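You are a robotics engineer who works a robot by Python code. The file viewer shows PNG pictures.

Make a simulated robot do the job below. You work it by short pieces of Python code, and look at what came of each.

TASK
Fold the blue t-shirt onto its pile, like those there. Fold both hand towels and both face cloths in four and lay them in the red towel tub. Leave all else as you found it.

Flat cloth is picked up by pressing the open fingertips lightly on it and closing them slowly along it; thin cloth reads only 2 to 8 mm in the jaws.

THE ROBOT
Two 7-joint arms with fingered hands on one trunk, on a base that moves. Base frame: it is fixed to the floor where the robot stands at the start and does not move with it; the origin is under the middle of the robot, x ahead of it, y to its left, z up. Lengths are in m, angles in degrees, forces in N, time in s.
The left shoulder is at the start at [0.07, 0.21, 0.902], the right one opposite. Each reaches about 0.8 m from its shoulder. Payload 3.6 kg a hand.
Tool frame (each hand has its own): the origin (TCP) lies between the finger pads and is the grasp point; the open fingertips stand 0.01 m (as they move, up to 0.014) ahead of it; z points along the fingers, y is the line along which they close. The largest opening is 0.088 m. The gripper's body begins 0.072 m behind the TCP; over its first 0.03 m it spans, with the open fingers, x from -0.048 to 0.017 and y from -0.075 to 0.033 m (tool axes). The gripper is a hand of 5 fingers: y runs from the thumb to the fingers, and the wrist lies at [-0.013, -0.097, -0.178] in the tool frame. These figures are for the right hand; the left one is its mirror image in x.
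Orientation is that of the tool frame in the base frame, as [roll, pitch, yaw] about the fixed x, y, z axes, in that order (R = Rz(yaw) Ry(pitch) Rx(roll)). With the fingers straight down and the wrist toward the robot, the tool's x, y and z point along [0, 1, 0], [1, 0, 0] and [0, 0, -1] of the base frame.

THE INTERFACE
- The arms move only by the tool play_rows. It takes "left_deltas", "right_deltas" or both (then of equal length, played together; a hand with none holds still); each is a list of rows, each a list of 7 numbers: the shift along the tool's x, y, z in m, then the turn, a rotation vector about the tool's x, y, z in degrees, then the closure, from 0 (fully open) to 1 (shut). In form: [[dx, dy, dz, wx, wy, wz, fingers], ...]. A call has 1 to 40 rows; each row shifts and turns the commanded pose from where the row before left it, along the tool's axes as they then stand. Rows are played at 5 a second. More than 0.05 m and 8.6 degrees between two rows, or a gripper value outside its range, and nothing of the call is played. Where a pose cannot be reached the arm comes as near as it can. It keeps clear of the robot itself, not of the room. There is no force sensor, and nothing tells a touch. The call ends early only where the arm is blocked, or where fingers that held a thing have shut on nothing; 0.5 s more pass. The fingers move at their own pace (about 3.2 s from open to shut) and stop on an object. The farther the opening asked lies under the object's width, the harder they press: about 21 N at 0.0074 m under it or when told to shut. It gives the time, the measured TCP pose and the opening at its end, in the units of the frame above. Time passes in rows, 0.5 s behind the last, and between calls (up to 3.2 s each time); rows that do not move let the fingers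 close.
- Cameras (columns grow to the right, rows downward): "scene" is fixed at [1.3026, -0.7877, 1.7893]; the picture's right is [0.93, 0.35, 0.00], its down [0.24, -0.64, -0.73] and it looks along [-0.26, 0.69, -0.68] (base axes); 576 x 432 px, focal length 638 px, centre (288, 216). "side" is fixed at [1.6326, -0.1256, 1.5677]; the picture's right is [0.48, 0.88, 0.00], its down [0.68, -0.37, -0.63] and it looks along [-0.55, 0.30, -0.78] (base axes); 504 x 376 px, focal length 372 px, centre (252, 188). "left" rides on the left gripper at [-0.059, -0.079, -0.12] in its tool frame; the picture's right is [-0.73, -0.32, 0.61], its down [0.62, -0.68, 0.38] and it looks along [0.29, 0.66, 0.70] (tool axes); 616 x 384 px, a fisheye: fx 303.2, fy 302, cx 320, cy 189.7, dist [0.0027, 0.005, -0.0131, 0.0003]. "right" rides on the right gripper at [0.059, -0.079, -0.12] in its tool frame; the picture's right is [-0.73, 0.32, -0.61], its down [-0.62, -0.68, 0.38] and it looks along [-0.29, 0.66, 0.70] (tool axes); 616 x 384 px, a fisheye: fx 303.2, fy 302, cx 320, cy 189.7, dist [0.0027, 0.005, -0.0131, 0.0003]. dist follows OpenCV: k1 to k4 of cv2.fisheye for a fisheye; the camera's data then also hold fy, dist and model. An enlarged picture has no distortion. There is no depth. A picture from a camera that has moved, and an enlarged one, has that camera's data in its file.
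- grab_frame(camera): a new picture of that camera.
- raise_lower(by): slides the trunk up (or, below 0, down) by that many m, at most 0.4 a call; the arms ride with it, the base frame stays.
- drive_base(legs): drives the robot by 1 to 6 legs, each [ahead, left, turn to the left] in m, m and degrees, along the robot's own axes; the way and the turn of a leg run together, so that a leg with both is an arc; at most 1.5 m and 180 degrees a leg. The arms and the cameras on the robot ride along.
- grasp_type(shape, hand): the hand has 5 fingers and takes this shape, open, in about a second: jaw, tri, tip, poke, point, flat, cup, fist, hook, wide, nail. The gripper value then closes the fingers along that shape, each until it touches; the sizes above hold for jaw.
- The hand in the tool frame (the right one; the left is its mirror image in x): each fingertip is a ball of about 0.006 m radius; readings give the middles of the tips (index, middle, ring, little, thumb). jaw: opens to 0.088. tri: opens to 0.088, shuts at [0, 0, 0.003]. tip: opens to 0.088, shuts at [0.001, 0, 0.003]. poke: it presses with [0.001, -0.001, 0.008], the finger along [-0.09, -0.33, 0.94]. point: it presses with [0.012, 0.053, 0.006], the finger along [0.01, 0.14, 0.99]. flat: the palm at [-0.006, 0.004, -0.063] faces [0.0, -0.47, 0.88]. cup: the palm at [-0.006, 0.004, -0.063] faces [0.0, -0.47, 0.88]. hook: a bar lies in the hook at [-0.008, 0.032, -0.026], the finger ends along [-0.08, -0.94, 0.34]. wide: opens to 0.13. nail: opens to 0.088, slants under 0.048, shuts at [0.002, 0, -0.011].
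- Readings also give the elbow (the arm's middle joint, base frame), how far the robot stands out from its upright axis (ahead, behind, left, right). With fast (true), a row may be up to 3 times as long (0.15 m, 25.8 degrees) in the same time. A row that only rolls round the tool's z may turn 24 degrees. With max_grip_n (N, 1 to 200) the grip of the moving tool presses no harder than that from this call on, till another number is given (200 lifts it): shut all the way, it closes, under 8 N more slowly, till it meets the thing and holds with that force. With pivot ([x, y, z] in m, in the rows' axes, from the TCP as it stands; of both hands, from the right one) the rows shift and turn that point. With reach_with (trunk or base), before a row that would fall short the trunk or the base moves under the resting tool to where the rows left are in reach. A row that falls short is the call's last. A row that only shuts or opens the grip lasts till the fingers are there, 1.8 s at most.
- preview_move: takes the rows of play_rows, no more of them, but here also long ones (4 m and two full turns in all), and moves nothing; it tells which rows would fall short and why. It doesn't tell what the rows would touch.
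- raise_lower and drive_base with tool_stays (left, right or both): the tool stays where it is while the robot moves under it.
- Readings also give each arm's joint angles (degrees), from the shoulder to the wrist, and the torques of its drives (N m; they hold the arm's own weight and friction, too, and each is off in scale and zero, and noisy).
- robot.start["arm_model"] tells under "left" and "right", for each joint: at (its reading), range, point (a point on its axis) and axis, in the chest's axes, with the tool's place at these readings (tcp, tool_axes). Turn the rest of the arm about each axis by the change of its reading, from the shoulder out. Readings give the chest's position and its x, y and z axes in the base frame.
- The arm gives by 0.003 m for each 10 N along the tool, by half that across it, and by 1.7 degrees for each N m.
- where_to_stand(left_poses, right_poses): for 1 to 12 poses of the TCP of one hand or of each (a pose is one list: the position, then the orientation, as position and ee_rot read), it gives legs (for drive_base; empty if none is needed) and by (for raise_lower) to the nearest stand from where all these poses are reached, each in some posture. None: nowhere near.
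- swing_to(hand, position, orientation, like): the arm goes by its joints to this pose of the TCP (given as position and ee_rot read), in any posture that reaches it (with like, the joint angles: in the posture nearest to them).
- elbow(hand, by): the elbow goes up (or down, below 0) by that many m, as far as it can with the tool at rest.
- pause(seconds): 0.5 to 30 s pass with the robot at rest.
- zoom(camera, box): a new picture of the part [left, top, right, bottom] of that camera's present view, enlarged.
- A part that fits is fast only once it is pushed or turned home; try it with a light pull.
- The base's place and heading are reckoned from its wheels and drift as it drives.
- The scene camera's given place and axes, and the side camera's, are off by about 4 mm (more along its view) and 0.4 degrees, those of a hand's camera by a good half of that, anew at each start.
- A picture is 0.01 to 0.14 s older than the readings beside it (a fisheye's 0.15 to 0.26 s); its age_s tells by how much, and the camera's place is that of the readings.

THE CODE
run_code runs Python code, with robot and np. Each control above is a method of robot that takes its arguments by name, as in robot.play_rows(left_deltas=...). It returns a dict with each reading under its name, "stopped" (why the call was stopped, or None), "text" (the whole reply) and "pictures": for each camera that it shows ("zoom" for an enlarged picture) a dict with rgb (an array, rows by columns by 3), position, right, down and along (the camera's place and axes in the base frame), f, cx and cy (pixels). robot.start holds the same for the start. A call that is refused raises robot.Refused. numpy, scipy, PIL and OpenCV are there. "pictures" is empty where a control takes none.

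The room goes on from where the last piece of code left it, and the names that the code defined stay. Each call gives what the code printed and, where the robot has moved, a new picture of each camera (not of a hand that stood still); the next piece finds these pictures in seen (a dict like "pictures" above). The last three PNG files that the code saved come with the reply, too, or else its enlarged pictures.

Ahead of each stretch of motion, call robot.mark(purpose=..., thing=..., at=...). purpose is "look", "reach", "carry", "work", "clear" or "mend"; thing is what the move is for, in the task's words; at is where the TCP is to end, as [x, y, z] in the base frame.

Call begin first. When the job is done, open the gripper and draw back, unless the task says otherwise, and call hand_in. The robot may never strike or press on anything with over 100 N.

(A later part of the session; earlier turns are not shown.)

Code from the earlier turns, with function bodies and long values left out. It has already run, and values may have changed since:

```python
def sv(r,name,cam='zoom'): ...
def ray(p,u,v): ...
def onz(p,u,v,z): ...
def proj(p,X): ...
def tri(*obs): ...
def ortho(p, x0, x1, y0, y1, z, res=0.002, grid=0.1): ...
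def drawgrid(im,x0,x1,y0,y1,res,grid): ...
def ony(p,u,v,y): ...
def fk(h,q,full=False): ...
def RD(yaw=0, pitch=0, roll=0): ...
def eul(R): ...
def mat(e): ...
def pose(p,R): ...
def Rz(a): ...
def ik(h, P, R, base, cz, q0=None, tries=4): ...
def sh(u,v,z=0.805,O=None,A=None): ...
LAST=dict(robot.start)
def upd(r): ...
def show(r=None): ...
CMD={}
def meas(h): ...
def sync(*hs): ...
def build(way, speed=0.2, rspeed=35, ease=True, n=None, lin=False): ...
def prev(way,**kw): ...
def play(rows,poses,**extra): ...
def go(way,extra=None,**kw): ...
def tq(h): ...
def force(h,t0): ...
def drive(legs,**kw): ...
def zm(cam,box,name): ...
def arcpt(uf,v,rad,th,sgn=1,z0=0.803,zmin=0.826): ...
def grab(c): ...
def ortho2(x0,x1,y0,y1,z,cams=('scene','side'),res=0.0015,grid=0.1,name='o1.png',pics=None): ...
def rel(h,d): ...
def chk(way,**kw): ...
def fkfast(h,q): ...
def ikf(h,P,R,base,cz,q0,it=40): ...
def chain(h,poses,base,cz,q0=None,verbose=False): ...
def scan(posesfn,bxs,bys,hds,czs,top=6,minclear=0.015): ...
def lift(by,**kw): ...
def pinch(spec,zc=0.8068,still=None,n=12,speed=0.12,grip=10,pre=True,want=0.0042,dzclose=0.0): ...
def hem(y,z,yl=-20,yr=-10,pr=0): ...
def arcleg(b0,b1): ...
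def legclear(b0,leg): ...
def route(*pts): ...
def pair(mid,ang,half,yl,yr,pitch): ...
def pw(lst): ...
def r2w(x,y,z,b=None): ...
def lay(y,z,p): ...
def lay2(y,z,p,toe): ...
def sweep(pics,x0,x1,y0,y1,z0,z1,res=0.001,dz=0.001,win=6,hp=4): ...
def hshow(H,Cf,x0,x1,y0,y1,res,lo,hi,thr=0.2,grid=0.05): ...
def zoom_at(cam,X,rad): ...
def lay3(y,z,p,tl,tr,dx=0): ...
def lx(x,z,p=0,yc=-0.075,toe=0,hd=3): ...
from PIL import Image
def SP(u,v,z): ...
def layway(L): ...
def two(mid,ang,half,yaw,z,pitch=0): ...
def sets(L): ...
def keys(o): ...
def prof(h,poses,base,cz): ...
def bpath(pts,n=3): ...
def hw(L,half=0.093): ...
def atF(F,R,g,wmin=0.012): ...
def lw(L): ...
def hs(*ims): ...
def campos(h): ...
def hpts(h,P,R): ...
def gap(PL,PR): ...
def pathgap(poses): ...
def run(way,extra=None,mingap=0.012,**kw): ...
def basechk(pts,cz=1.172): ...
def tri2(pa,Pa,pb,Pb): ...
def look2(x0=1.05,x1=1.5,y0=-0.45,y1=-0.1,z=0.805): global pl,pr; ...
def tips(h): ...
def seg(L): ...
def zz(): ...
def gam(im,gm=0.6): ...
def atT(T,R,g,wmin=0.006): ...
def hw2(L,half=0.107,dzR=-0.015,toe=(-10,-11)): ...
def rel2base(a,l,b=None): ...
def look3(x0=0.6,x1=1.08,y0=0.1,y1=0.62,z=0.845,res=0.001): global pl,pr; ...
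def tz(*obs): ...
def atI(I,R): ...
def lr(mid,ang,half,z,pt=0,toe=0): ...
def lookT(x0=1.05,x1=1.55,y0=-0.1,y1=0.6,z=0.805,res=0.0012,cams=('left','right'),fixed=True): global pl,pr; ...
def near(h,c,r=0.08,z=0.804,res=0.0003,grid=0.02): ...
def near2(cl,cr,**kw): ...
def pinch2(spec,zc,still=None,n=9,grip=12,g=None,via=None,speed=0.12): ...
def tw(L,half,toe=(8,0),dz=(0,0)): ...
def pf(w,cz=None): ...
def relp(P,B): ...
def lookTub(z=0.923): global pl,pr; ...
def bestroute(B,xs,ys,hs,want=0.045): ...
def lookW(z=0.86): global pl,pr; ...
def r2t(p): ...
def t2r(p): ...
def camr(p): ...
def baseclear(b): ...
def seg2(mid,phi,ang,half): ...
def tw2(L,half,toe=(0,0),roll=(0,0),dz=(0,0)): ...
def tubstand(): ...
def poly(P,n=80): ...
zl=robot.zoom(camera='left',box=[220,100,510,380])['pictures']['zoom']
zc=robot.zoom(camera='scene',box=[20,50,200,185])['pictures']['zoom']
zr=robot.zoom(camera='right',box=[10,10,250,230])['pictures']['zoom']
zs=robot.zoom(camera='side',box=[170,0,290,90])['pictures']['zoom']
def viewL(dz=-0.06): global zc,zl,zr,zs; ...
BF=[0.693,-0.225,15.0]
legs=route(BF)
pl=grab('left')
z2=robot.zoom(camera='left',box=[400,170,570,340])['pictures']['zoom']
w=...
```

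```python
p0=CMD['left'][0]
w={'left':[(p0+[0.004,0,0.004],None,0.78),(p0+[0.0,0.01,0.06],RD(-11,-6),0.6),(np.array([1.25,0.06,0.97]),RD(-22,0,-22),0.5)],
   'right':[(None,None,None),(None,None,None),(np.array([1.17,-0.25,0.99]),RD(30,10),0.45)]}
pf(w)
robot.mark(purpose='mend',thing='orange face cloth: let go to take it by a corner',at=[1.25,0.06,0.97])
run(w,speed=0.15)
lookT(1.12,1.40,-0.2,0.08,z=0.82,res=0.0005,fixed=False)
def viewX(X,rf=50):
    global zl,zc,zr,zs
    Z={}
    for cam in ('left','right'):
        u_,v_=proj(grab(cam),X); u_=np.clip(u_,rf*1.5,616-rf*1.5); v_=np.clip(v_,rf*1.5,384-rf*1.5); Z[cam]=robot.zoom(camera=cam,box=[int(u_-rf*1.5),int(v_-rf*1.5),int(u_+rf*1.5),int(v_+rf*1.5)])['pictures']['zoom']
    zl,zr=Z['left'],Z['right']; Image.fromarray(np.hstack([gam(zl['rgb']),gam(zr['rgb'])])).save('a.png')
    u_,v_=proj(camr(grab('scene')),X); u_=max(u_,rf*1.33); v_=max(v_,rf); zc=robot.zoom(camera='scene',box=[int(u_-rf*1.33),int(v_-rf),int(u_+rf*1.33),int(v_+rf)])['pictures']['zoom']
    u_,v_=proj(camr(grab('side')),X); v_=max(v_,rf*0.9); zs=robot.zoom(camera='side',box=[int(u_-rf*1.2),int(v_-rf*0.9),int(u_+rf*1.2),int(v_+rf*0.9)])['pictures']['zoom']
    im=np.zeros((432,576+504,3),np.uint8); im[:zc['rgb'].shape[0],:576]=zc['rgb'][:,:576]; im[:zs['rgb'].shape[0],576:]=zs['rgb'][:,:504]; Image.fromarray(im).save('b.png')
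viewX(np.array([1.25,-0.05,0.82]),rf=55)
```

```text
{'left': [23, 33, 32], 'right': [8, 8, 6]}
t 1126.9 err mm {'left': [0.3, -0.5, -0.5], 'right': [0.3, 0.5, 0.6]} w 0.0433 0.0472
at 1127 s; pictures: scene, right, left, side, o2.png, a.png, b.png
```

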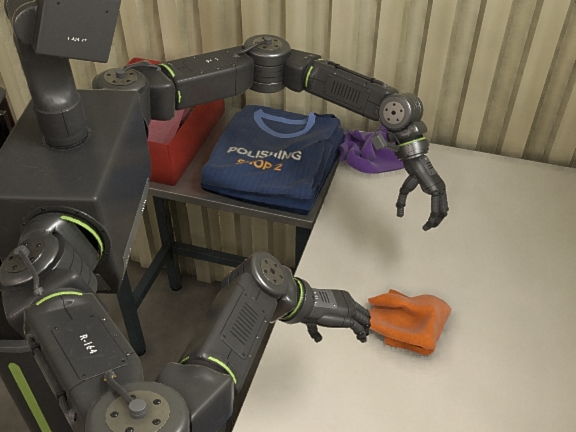

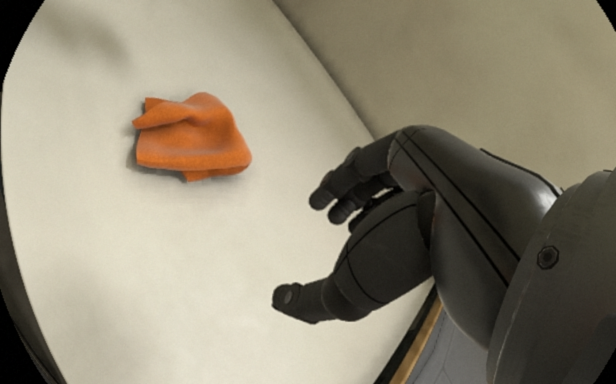

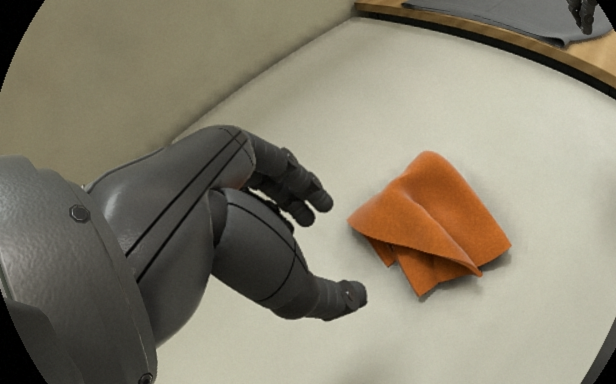

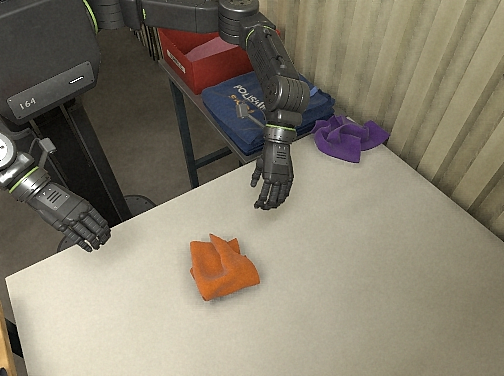

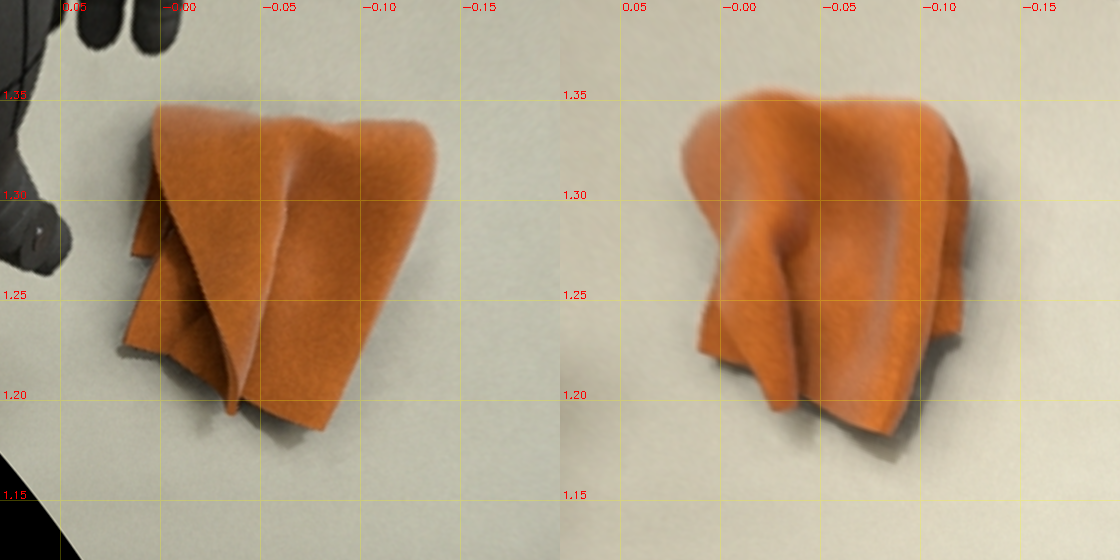

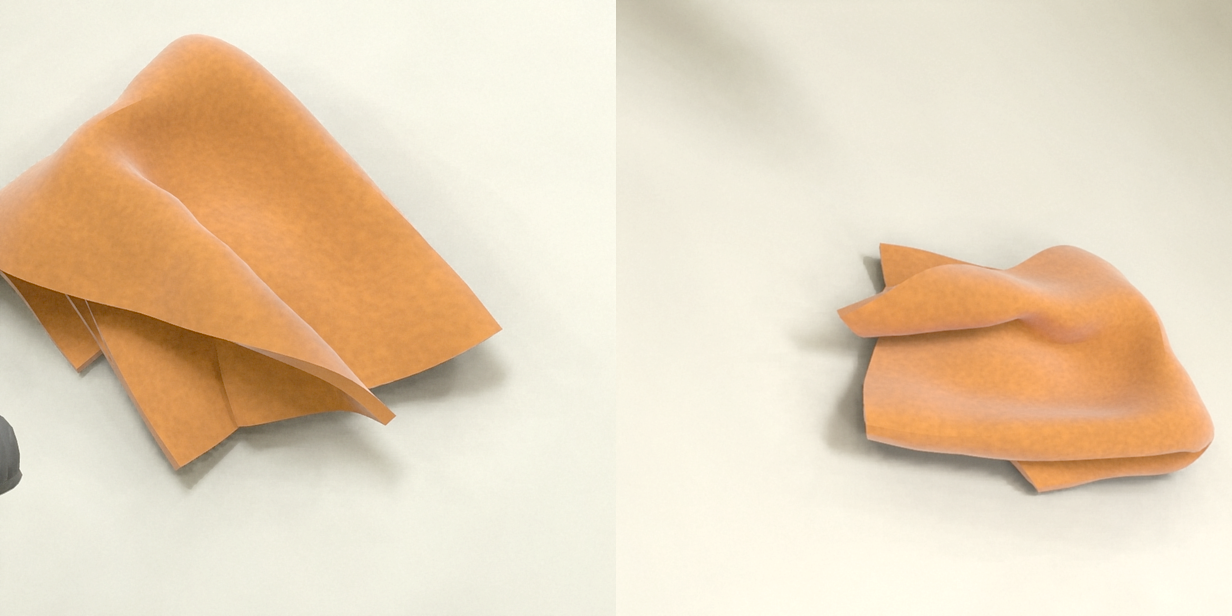

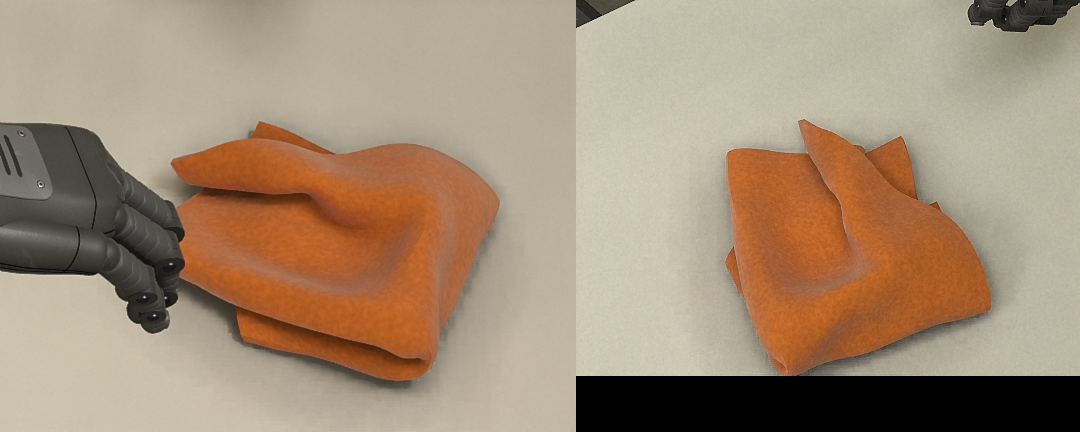

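```python
print('tip',tz((zl,391,419),(zr,223,313)), tz((zl,391,419),(camr(zc),174,161)))
print('foldend',tz((zl,500,330),(zr,251,436)),'c2',tz((zl,177,468),(zr,265,244)))
def match(pA,ptsA,pB,polyB):
    Ls=poly(polyB,120)
    for u_,v_ in ptsA:
        best=min([(sum(tri((pA,u_,v_),(pB,*s))[1]),tuple(s)) for s in Ls]); X,e=tri((pA,u_,v_),(pB,*best[1])); print((u_,v_),np.round(X,3),e,np.round(best[1]))
zl2=robot.zoom(camera='left',box=[420,215,520,315])['pictures']['zoom']; zr2=robot.zoom(camera='right',box=[115,85,195,165])['pictures']['zoom']
Image.fromarray(np.hstack([gam(zl2['rgb']),gam(zr2['rgb'])])).save('a.png')
print('free edge'); match(zl,[(360,388),(330,370),(290,355),(240,343)],zr,[(223,311),(250,300),(270,290),(300,272),(340,264),(390,268)])
print('near edge'); match(zl,[(440,362),(400,378),(330,411),(280,420)],zr,[(251,436),(249,390),(255,355),(262,338),(268,290),(265,244)])
```

```text
tip (array([ 1.1917, -0.0325,  0.8267]), [0.0006, 0.0006]) (array([ 1.1907, -0.0335,  0.8253]), [0.0017, 0.0017])
foldend (array([ 1.1846, -0.0823,  0.8164]), [0.0004, 0.0004]) c2 (array([1.2297, 0.0173, 0.813 ]), [0.0006, 0.0006])
free edge
(360, 388) [ 1.202 -0.031  0.837] [0.0001, 0.0001] [260. 295.]
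(330, 370) [ 1.21  -0.029  0.842] [0.0, 0.0] [283. 282.]
(290, 355) [ 1.221 -0.025  0.844] [0.0, 0.0] [307. 271.]
(240, 343) [ 1.234 -0.02   0.842] [0.0001, 0.0001] [332. 266.]
near edge
(440, 362) [ 1.192 -0.06   0.822] [0.0, 0.0] [251. 377.]
(400, 378) [ 1.198 -0.049  0.819] [0.0, 0.0] [254. 360.]
(330, 411) [ 1.209 -0.033  0.802] [0.0, 0.0] [256. 352.]
(280, 420) [ 1.212 -0.008  0.84 ] [0.0, 0.0] [265. 244.]
at 1127 s; pictures: a.png
```

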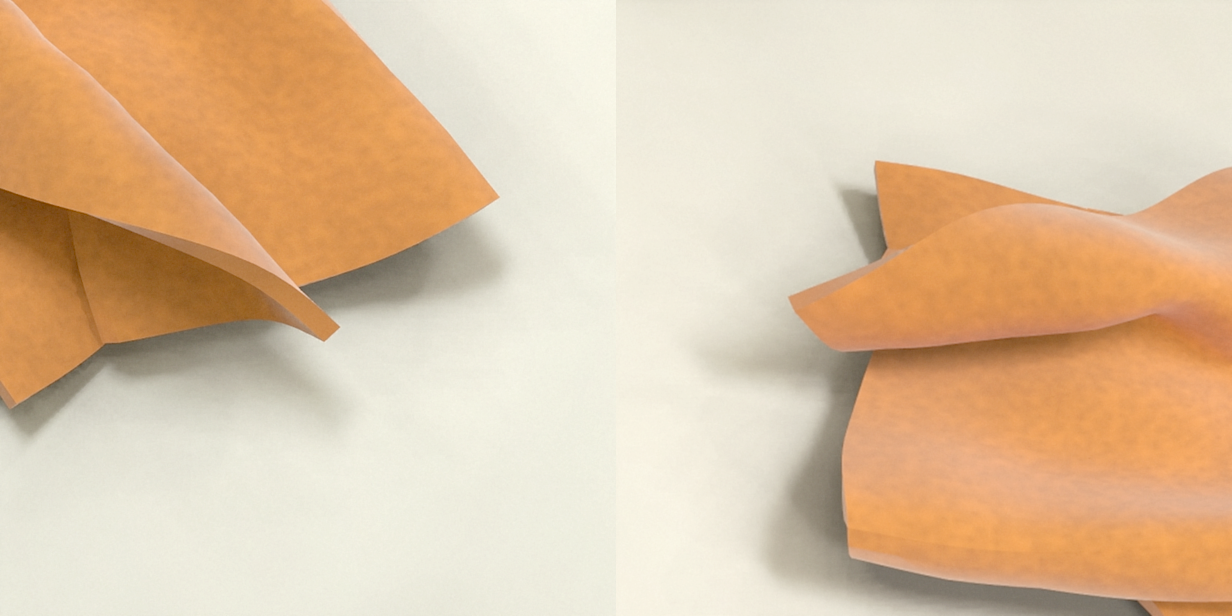

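```python
b=LAST['robot x, y, heading']; c=np.array([1.208,-0.035,0.828])
for yw in (-30,-45,-60,-75):
    print(yw,[(pt,rl,prof('right',[(c+[0,0,0.08],RD(yw/2,pt/2,rl/2)),(c,RD(yw,pt,rl))],b,1.17)[-1]) for pt in (0,20) for rl in (0,20,40,55)])
for yw in (60,75,90):
    print('L',yw,[(pt,rl,prof('left',[(c+[0,0,0.08],RD(yw/2,pt/2,rl/2)),(c,RD(yw,pt,rl))],b,1.17)[-1]) for pt in (0,20) for rl in (0,-20,-40)])
```

```text
-30 [(0, 0, 5), (0, 20, 11), (0, 40, 10), (0, 55, 2), (20, 0, -17), (20, 20, -3), (20, 40, -9), (20, 55, -25)]
-45 [(0, 0, 0), (0, 20, 6), (0, 40, 4), (0, 55, -2), (20, 0, -43), (20, 20, -18), (20, 40, -14), (20, 55, -39)]
-60 [(0, 0, -22), (0, 20, 1), (0, 40, 0), (0, 55, -9), (20, 0, -80), (20, 20, -43), (20, 40, -37), (20, 55, -45)]
-75 [(0, 0, -58), (0, 20, -15), (0, 40, -16), (0, 55, -29), (20, 0, -84), (20, 20, -74), (20, 40, -58), (20, 55, -60)]
L 60 [(0, 0, 9), (0, -20, 7), (0, -40, 2), (20, 0, -2), (20, -20, -12), (20, -40, 17)]
L 75 [(0, 0, 6), (0, -20, 3), (0, -40, -44), (20, 0, -14), (20, -20, -14), (20, -40, -4)]
L 90 [(0, 0, 2), (0, -20, -9), (0, -40, -93), (20, 0, -44), (20, -20, -23), (20, -40, -120)]
at 1127 s; pictures: none, as the robot has not moved
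```

```python
R=RD(-48,0,14); c=np.array([1.216,-0.035,0.834])
w={'right':[(np.array([1.20,-0.12,0.93]),RD(-18,4,8),0.52),(c+[0,0,0.04],R,0.55),(c,R,0.55)],
   'left':[(np.array([1.24,0.13,1.0]),RD(-20,0,-26),None),(np.array([1.235,0.17,1.01]),RD(-20,0,-28),None),(None,None,None)]}
pf(w); ok,rows,poses=chk(w,speed=0.14); print(pathgap(poses))
robot.mark(purpose='reach',thing='orange face cloth, top corner',at=c.tolist())
run(w,speed=0.14); viewX(np.array([1.215,-0.035,0.83]),rf=45); print(tips('right'))
```

```text
{'right': [13, 5, 4], 'left': [24, 18, 34]}
[0.282, 0.275, 0.261, 0.243, 0.225, 0.209, 0.194, 0.179, 0.158, 0.135, 0.115, 0.102, 0.1, 0.104, 0.108]
t 1131.2 err mm {'right': [-0.1, 0.3, -0.2], 'left': [-0.1, -0.7, -0.1]} w 0.0433 0.0406
[[ 1.2373 -0.0499  0.8325]
 [ 1.2266 -0.06    0.8296]
 [ 1.2169 -0.0692  0.8287]
 [ 1.2078 -0.0809  0.8351]
 [ 1.1985 -0.0147  0.8309]]
at 1131 s; pictures: scene, right, left, side, a.png, b.png
```

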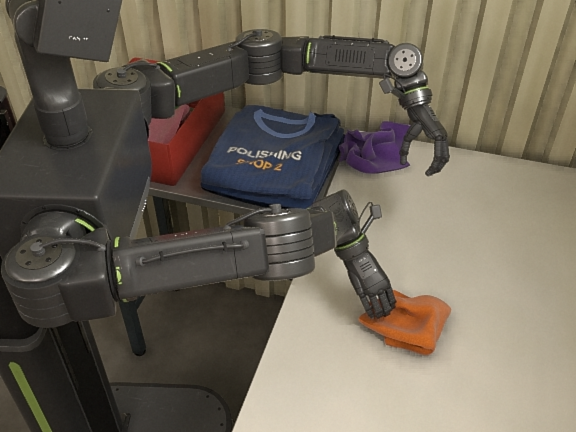

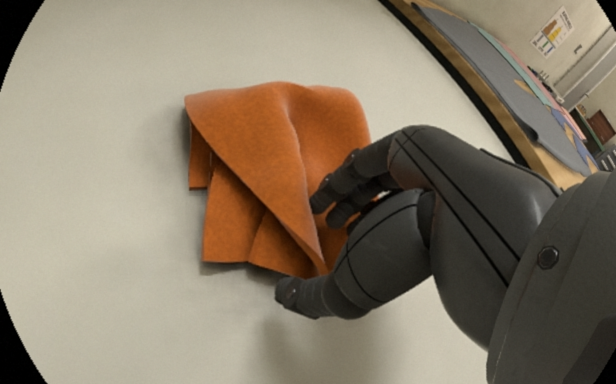

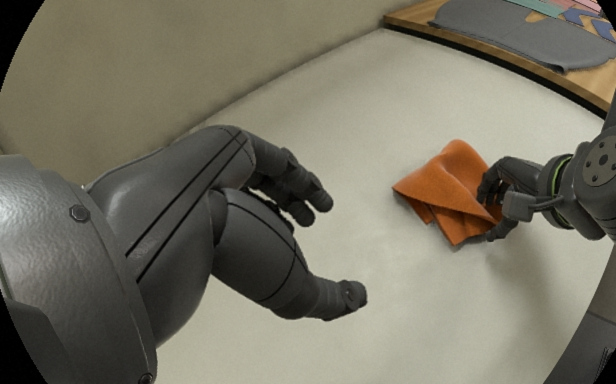

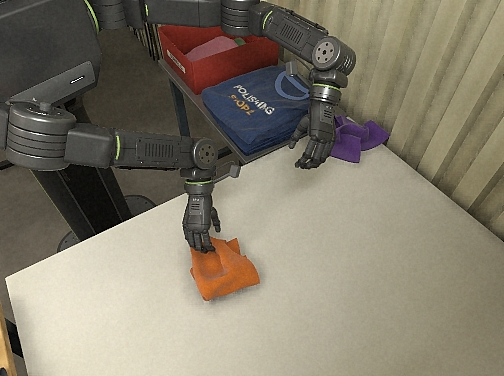

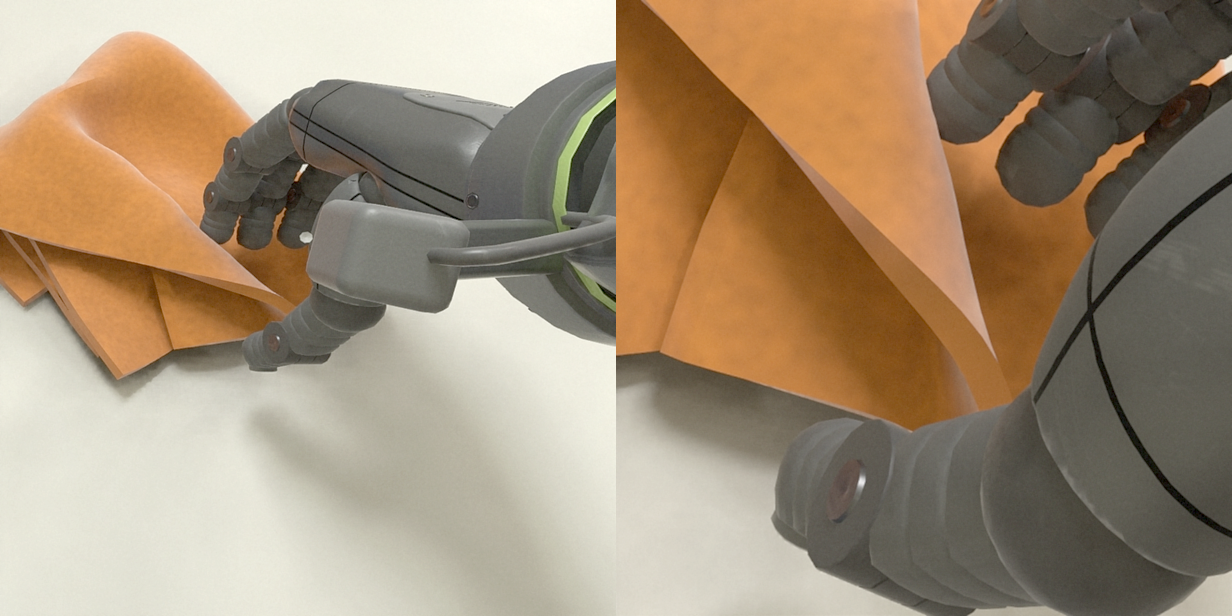

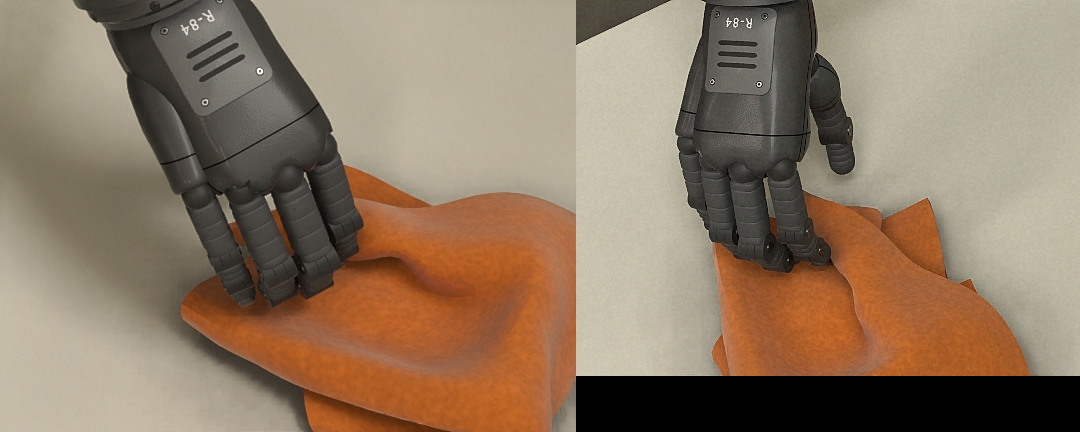

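```python
c2=c+[0,0,-0.003]
robot.mark(purpose='reach',thing='orange face cloth, top corner',at=c2.tolist())
go({'right':[(c2,None,1.0)]},n=8,ease=False,extra={'max_grip_n':12}); viewX(np.array([1.215,-0.035,0.83]),rf=45); print(tips('right'))
```

```text
t 1134.2 err mm {'right': [-0.2, 0.4, -0.5]} w 0.0433 0.007
[[ 1.2263 -0.0382  0.8294]
 [ 1.2155 -0.0467  0.8251]
 [ 1.2027 -0.0539  0.8248]
 [ 1.1935 -0.0645  0.8311]
 [ 1.2167 -0.0319  0.8304]]
at 1134 s; pictures: scene, right, side, a.png, b.png
```

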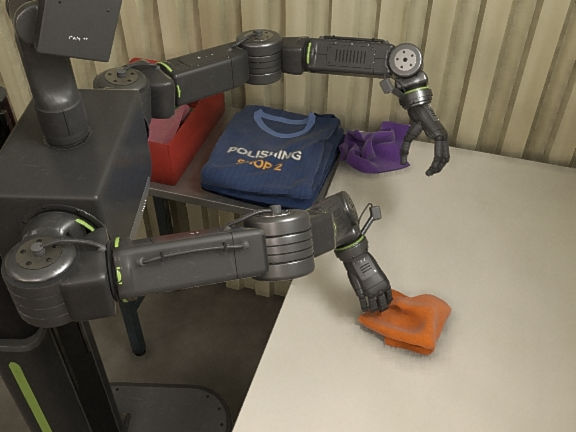

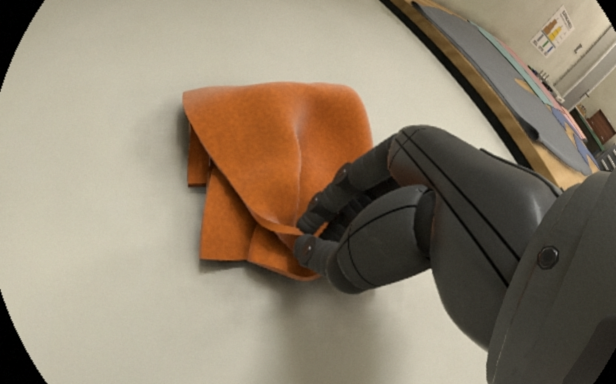

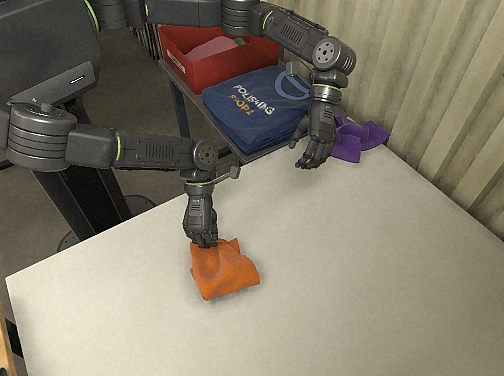

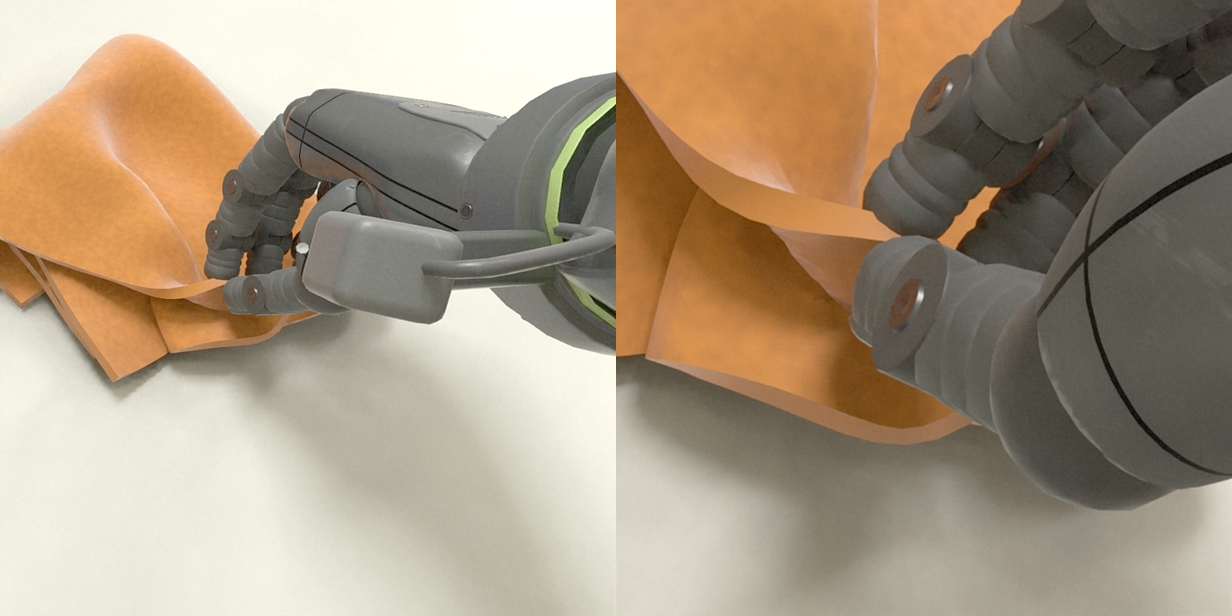

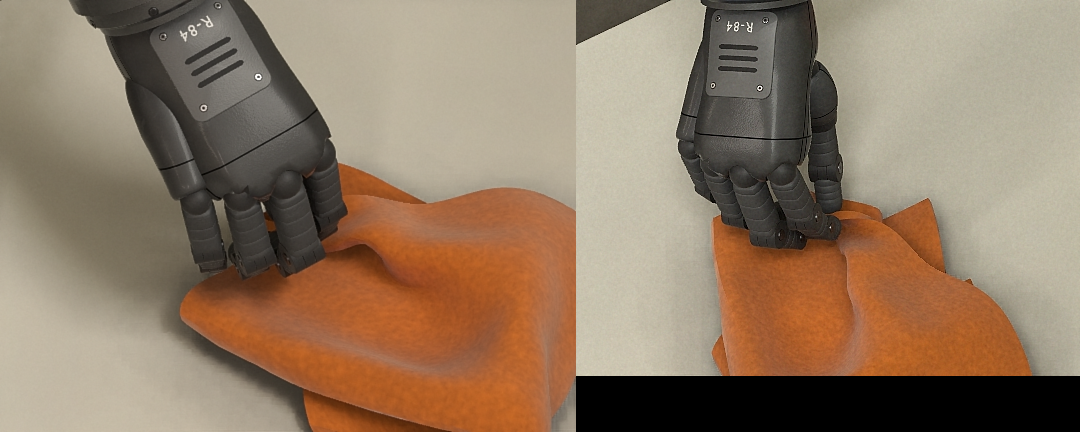

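```python
w={'right':[(c2+[0.005,-0.003,0.05],RD(-42,0,10),None),(np.array([1.245,-0.09,1.03]),RD(-12,10,5),None),(np.array([1.26,-0.17,1.245]),RD(22,32,0),None)],
   'left':[(None,None,None),(np.array([1.235,0.15,1.03]),RD(-20,0,-36),None),(np.array([1.24,0.06,1.09]),RD(-15,0,-55),0.52)]}
pf(w)
robot.mark(purpose='work',thing='orange face cloth: lift by the corner',at=[1.26,-0.17,1.245])
run(w,speed=0.13); viewX(np.array([1.25,-0.12,1.08]),rf=75)
```

```text
{'right': [6, 14, 22], 'left': [17, 13, 18]}
t 1139.0 err mm {'right': [-0.2, 0.1, -0.3], 'left': [0.4, -1.1, 0.1]} w 0.0421 0.0059
at 1141 s; pictures: scene, right, left, side, a.png, b.png
```

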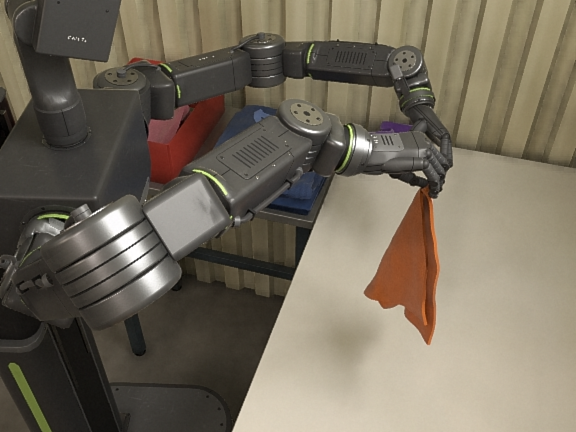

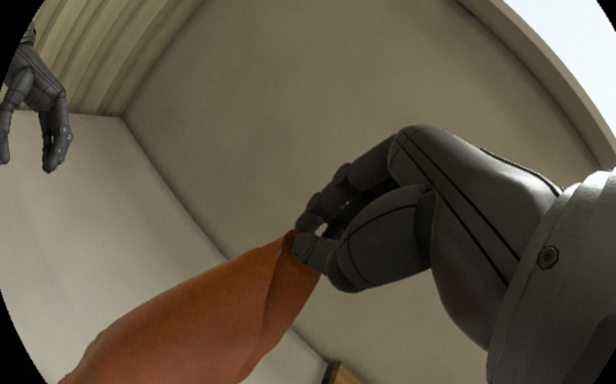

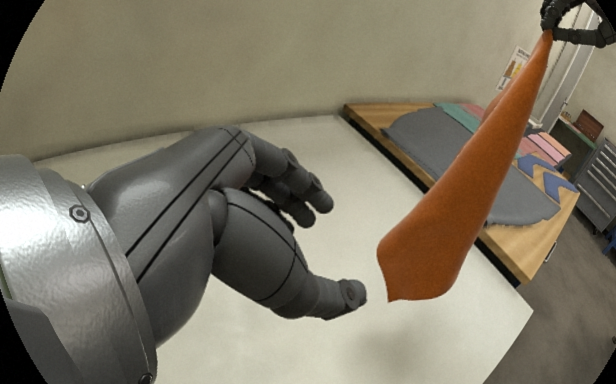

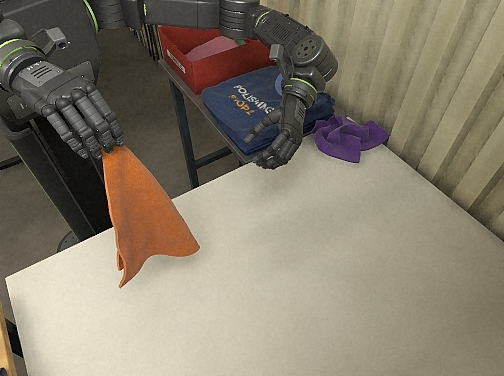

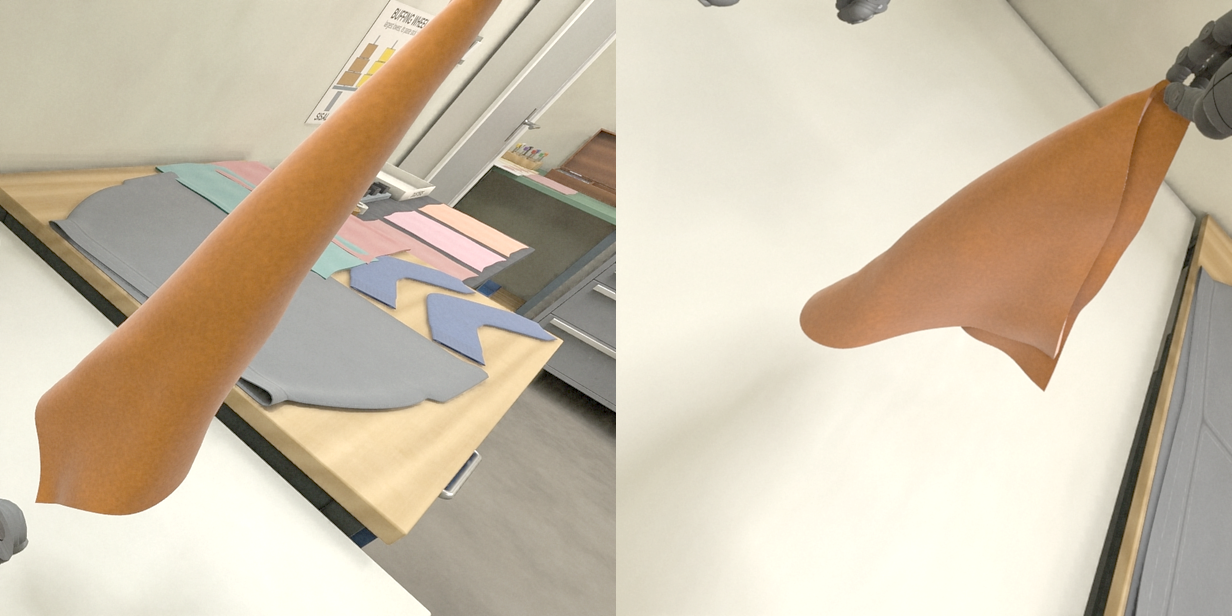

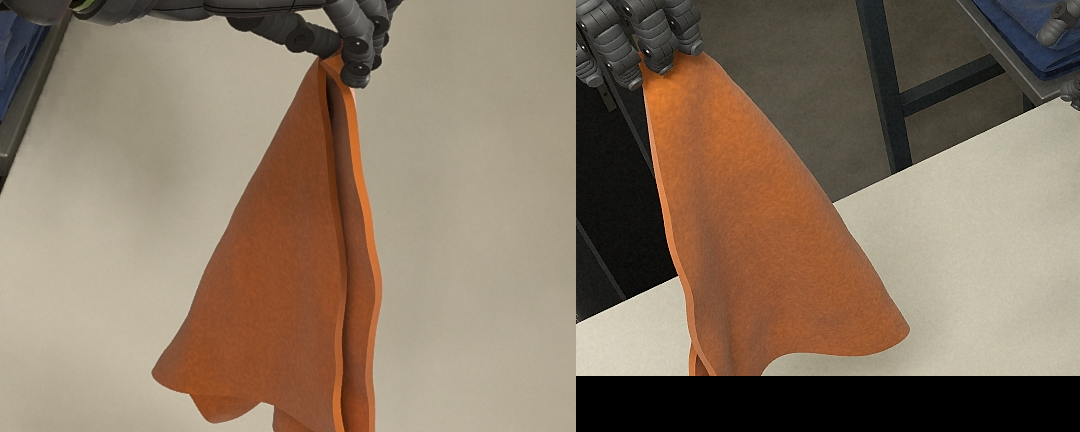

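```python
ps=grab('side'); pc=grab('scene'); pl=grab('left'); pr=grab('right')
zc=robot.zoom(camera='scene',box=[350,260,470,350])['pictures']['zoom']; zs=robot.zoom(camera='side',box=[95,215,215,305])['pictures']['zoom']
Image.fromarray(zc['rgb']).save('b.png'); Image.fromarray(zs['rgb']).save('c.png')
print('Q1',tz((zr,442,357),(camr(pc),425,324),(camr(ps),122,268)))
print('Q2',tz((zr,430,390),(camr(pc),430,344),(camr(ps),123,286)))
print('opp',tz((zl,38,502),(camr(pc),386,308)))
b=LAST['robot x, y, heading']
for P in ([1.22,-0.17,1.245],[1.18,-0.12,1.245],[1.26,-0.10,1.22]):
  for pt in (32,15):
    print(P,pt,prof('right',[(np.array(P),RD(yw,pt,0)) for yw in (40,60,80,100,120,135,150,165)],b,1.17))
```

```text
Q1 (array([ 1.2848, -0.2406,  1.0199]), [0.0217, 0.0166, 0.0092])
Q2 (array([ 1.2928, -0.2531,  0.9857]), [0.0298, 0.0227, 0.0115])
opp (array([ 1.2475, -0.1014,  0.8982]), [0.0198, 0.0198])
[1.22, -0.17, 1.245] 32 [24, 16, -45, -108, -266, -305, -327, -345]
[1.22, -0.17, 1.245] 15 [25, 8, -43, -118, -274, -303, -331, -355]
[1.18, -0.12, 1.245] 32 [22, 27, -16, -78, -182, -259, -294, -320]
[1.18, -0.12, 1.245] 15 [25, 19, -18, -82, -241, -288, -323, -351]
[1.26, -0.1, 1.22] 32 [35, 21, -59, -130, -235, -258, -286, -309]
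[1.26, -0.1, 1.22] 15 [29, 7, -57, -144, -233, -280, -318, -348]
at 1145 s; pictures: b.png, c.png
```

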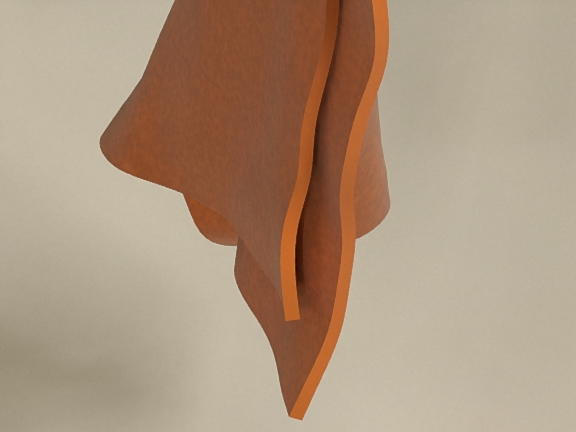

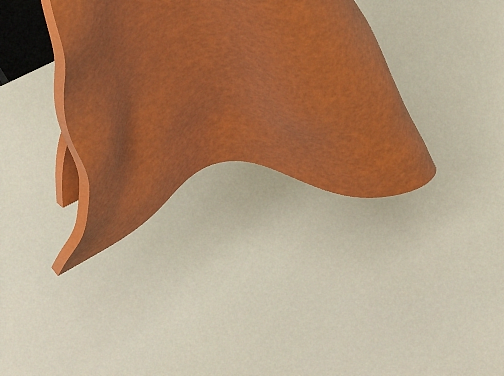

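```python
for P in ([1.26,-0.17,1.21],[1.26,-0.27,1.20],[1.30,-0.22,1.20],[1.2,-0.3,1.2]):
  for yw in (20,-10,-40):
    print(P,yw,[(pt,prof('right',[(np.array(P),RD(yw,pt,rl)) for rl in (0,-20,-35,-50,-65,-80)],b,1.17)) for pt in (30,10)])
```

```text
[1.26, -0.17, 1.21] 20 [(30, [21, 13, 8, 3, -4, -44]), (10, [21, 14, 10, 5, 0, -16])]
[1.26, -0.17, 1.21] -10 [(30, [10, 3, -9, -55, -95, -125]), (10, [11, 3, -12, -58, -88, -108])]
[1.26, -0.17, 1.21] -40 [(30, [-3, -74, -119, -134, -156, -174]), (10, [-2, -74, -126, -145, -158, -168])]
[1.26, -0.27, 1.2] 20 [(30, [19, 10, 5, 2, -21, -58]), (10, [18, 12, 9, 5, 2, -23])]
[1.26, -0.27, 1.2] -10 [(30, [6, 3, -7, -47, -89, -126]), (10, [9, 4, 0, -34, -72, -105])]
[1.26, -0.27, 1.2] -40 [(30, [0, -53, -104, -153, -187, -156]), (10, [1, -43, -95, -142, -176, -164])]
[1.3, -0.22, 1.2] 20 [(30, [24, 14, 8, 3, -15, -61]), (10, [22, 15, 11, 6, 1, -23])]
[1.3, -0.22, 1.2] -10 [(30, [9, 4, -9, -57, -100, -131]), (10, [12, 4, -4, -47, -87, -112])]
[1.3, -0.22, 1.2] -40 [(30, [0, -68, -120, -126, -148, -166]), (10, [0, -61, -113, -136, -149, -160])]
[1.2, -0.3, 1.2] 20 [(30, [6, 5, 2, 1, -12, -37]), (10, [13, 8, 5, 4, 2, -12])]
[1.2, -0.3, 1.2] -10 [(30, [2, 2, 0, -30, -64, -104]), (10, [5, 3, 0, -22, -52, -81])]
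[1.2, -0.3, 1.2] -40 [(30, [0, -37, -79, -125, -175, -219]), (10, [0, -31, -74, -118, -162, -199])]
at 1145 s; pictures: none, as the robot has not moved
```

```python
w={'right':[(np.array([1.17,-0.125,1.18]),RD(58,26,0),None),(np.array([1.22,-0.135,1.10]),RD(56,20,0),None),(np.array([1.31,-0.155,0.98]),RD(50,12,0),None),(np.array([1.39,-0.17,0.875]),RD(42,4,0),None)],
   'left':[(np.array([1.22,0.16,1.07]),RD(-15,0,-45),None),(np.array([1.22,0.17,1.05]),RD(-15,0,-38),None),(np.array([1.22,0.15,1.02]),RD(-15,0,-32),None),(np.array([1.22,0.14,1.0]),RD(-15,0,-28),None)]}
pf(w)
robot.mark(purpose='mend',thing='orange face cloth: lay it down with a corner free',at=[1.39,-0.17,0.875])
run(w,speed=0.15)
lookT(1.02,1.45,-0.33,0.1,z=0.806,res=0.0008)
```

```text
{'right': [21, 28, 28, 7], 'left': [11, 15, 23, 28]}
t 1150.2 err mm {'right': [0.6, 0.4, -0.6], 'left': [0.3, -0.6, -0.1]} w 0.0421 0.0059
at 1150 s; pictures: scene, right, left, side, o2.png, o1.png
```

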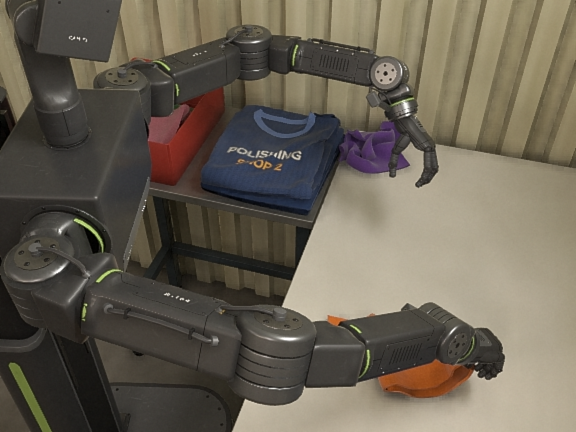

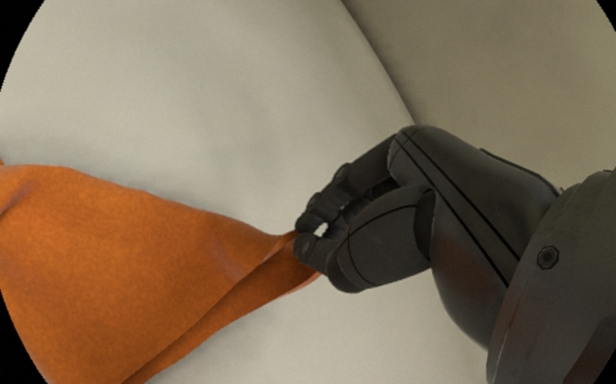

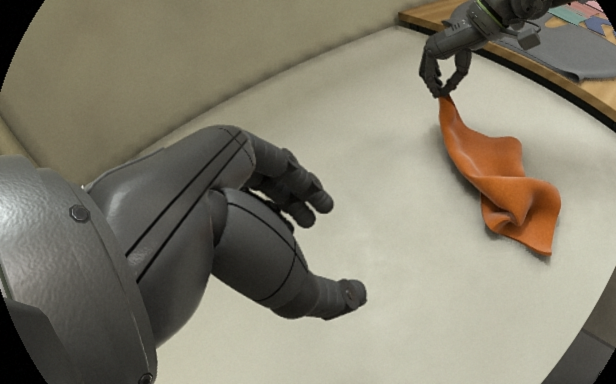

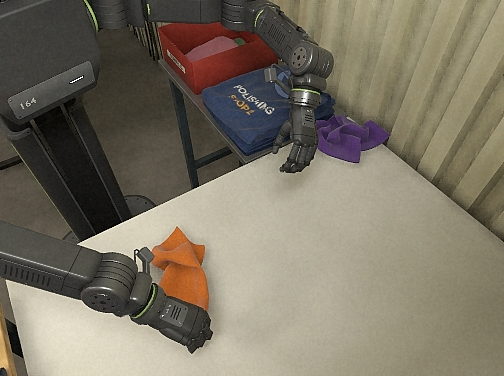

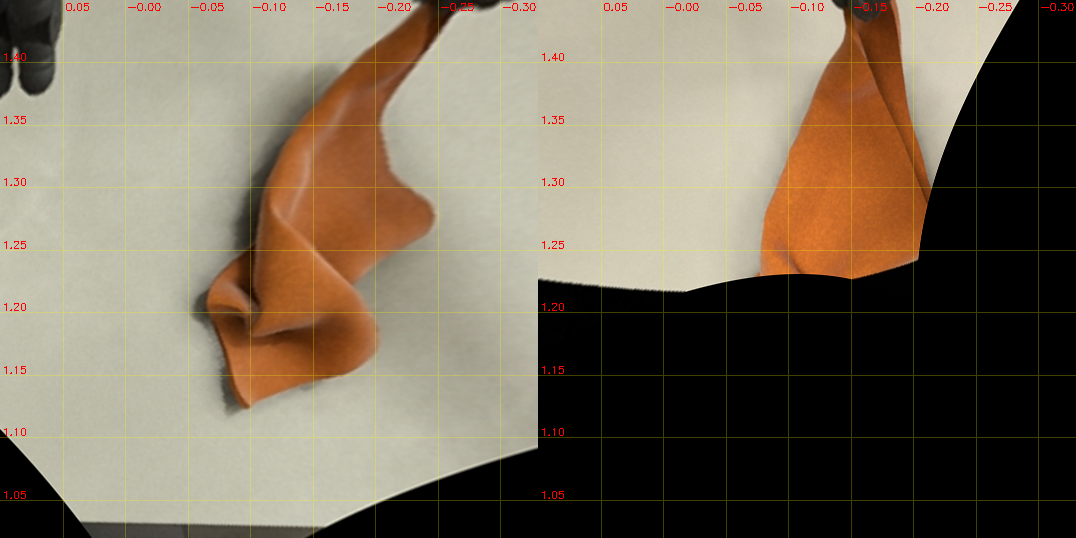

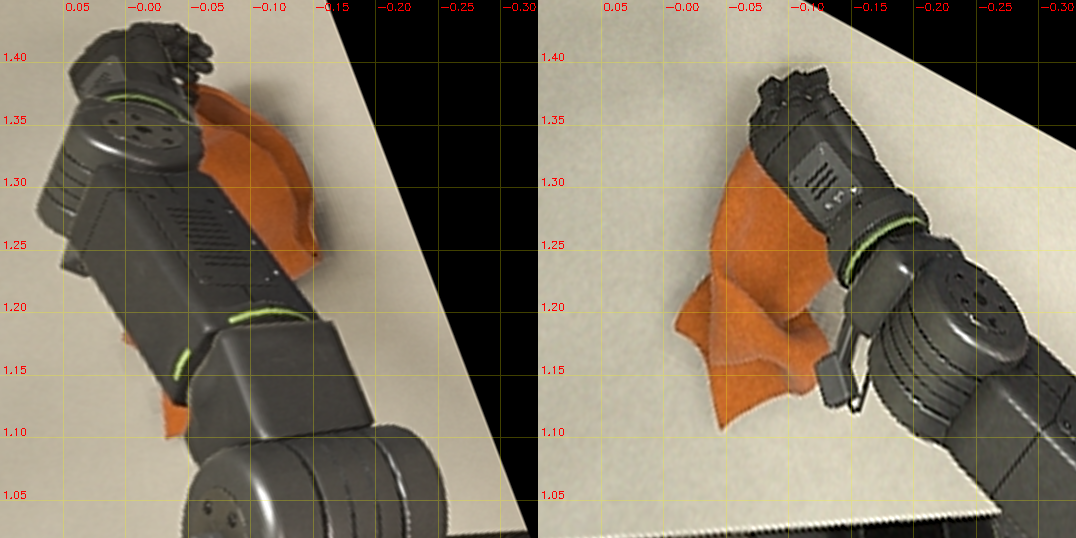

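```python
R=RD(-24,1.5); 
w={'right':[(np.array([1.392,-0.172,0.872]),None,0.72),(np.array([1.35,-0.17,0.95]),RD(28,2),0.55),(np.array([1.22,-0.135,0.95]),RD(-5,1.5),0.44),(np.array([1.15,-0.108,0.90]),R,0.44)]}
pf(w)
robot.mark(purpose='reach',thing='orange face cloth, free corner',at=[1.15,-0.108,0.90])
run(w,speed=0.18)
lookT(1.07,1.30,-0.24,0.0,z=0.806,res=0.0004,fixed=False); viewX(np.array([1.16,-0.11,0.81]),rf=45)
```

```text
{'right': [6, 35, 16, 10]}
t 1154.6 err mm {'right': [0.4, 0.4, -0.6]} w 0.0421 0.0488
at 1155 s; pictures: scene, right, side, o2.png, a.png, b.png
```

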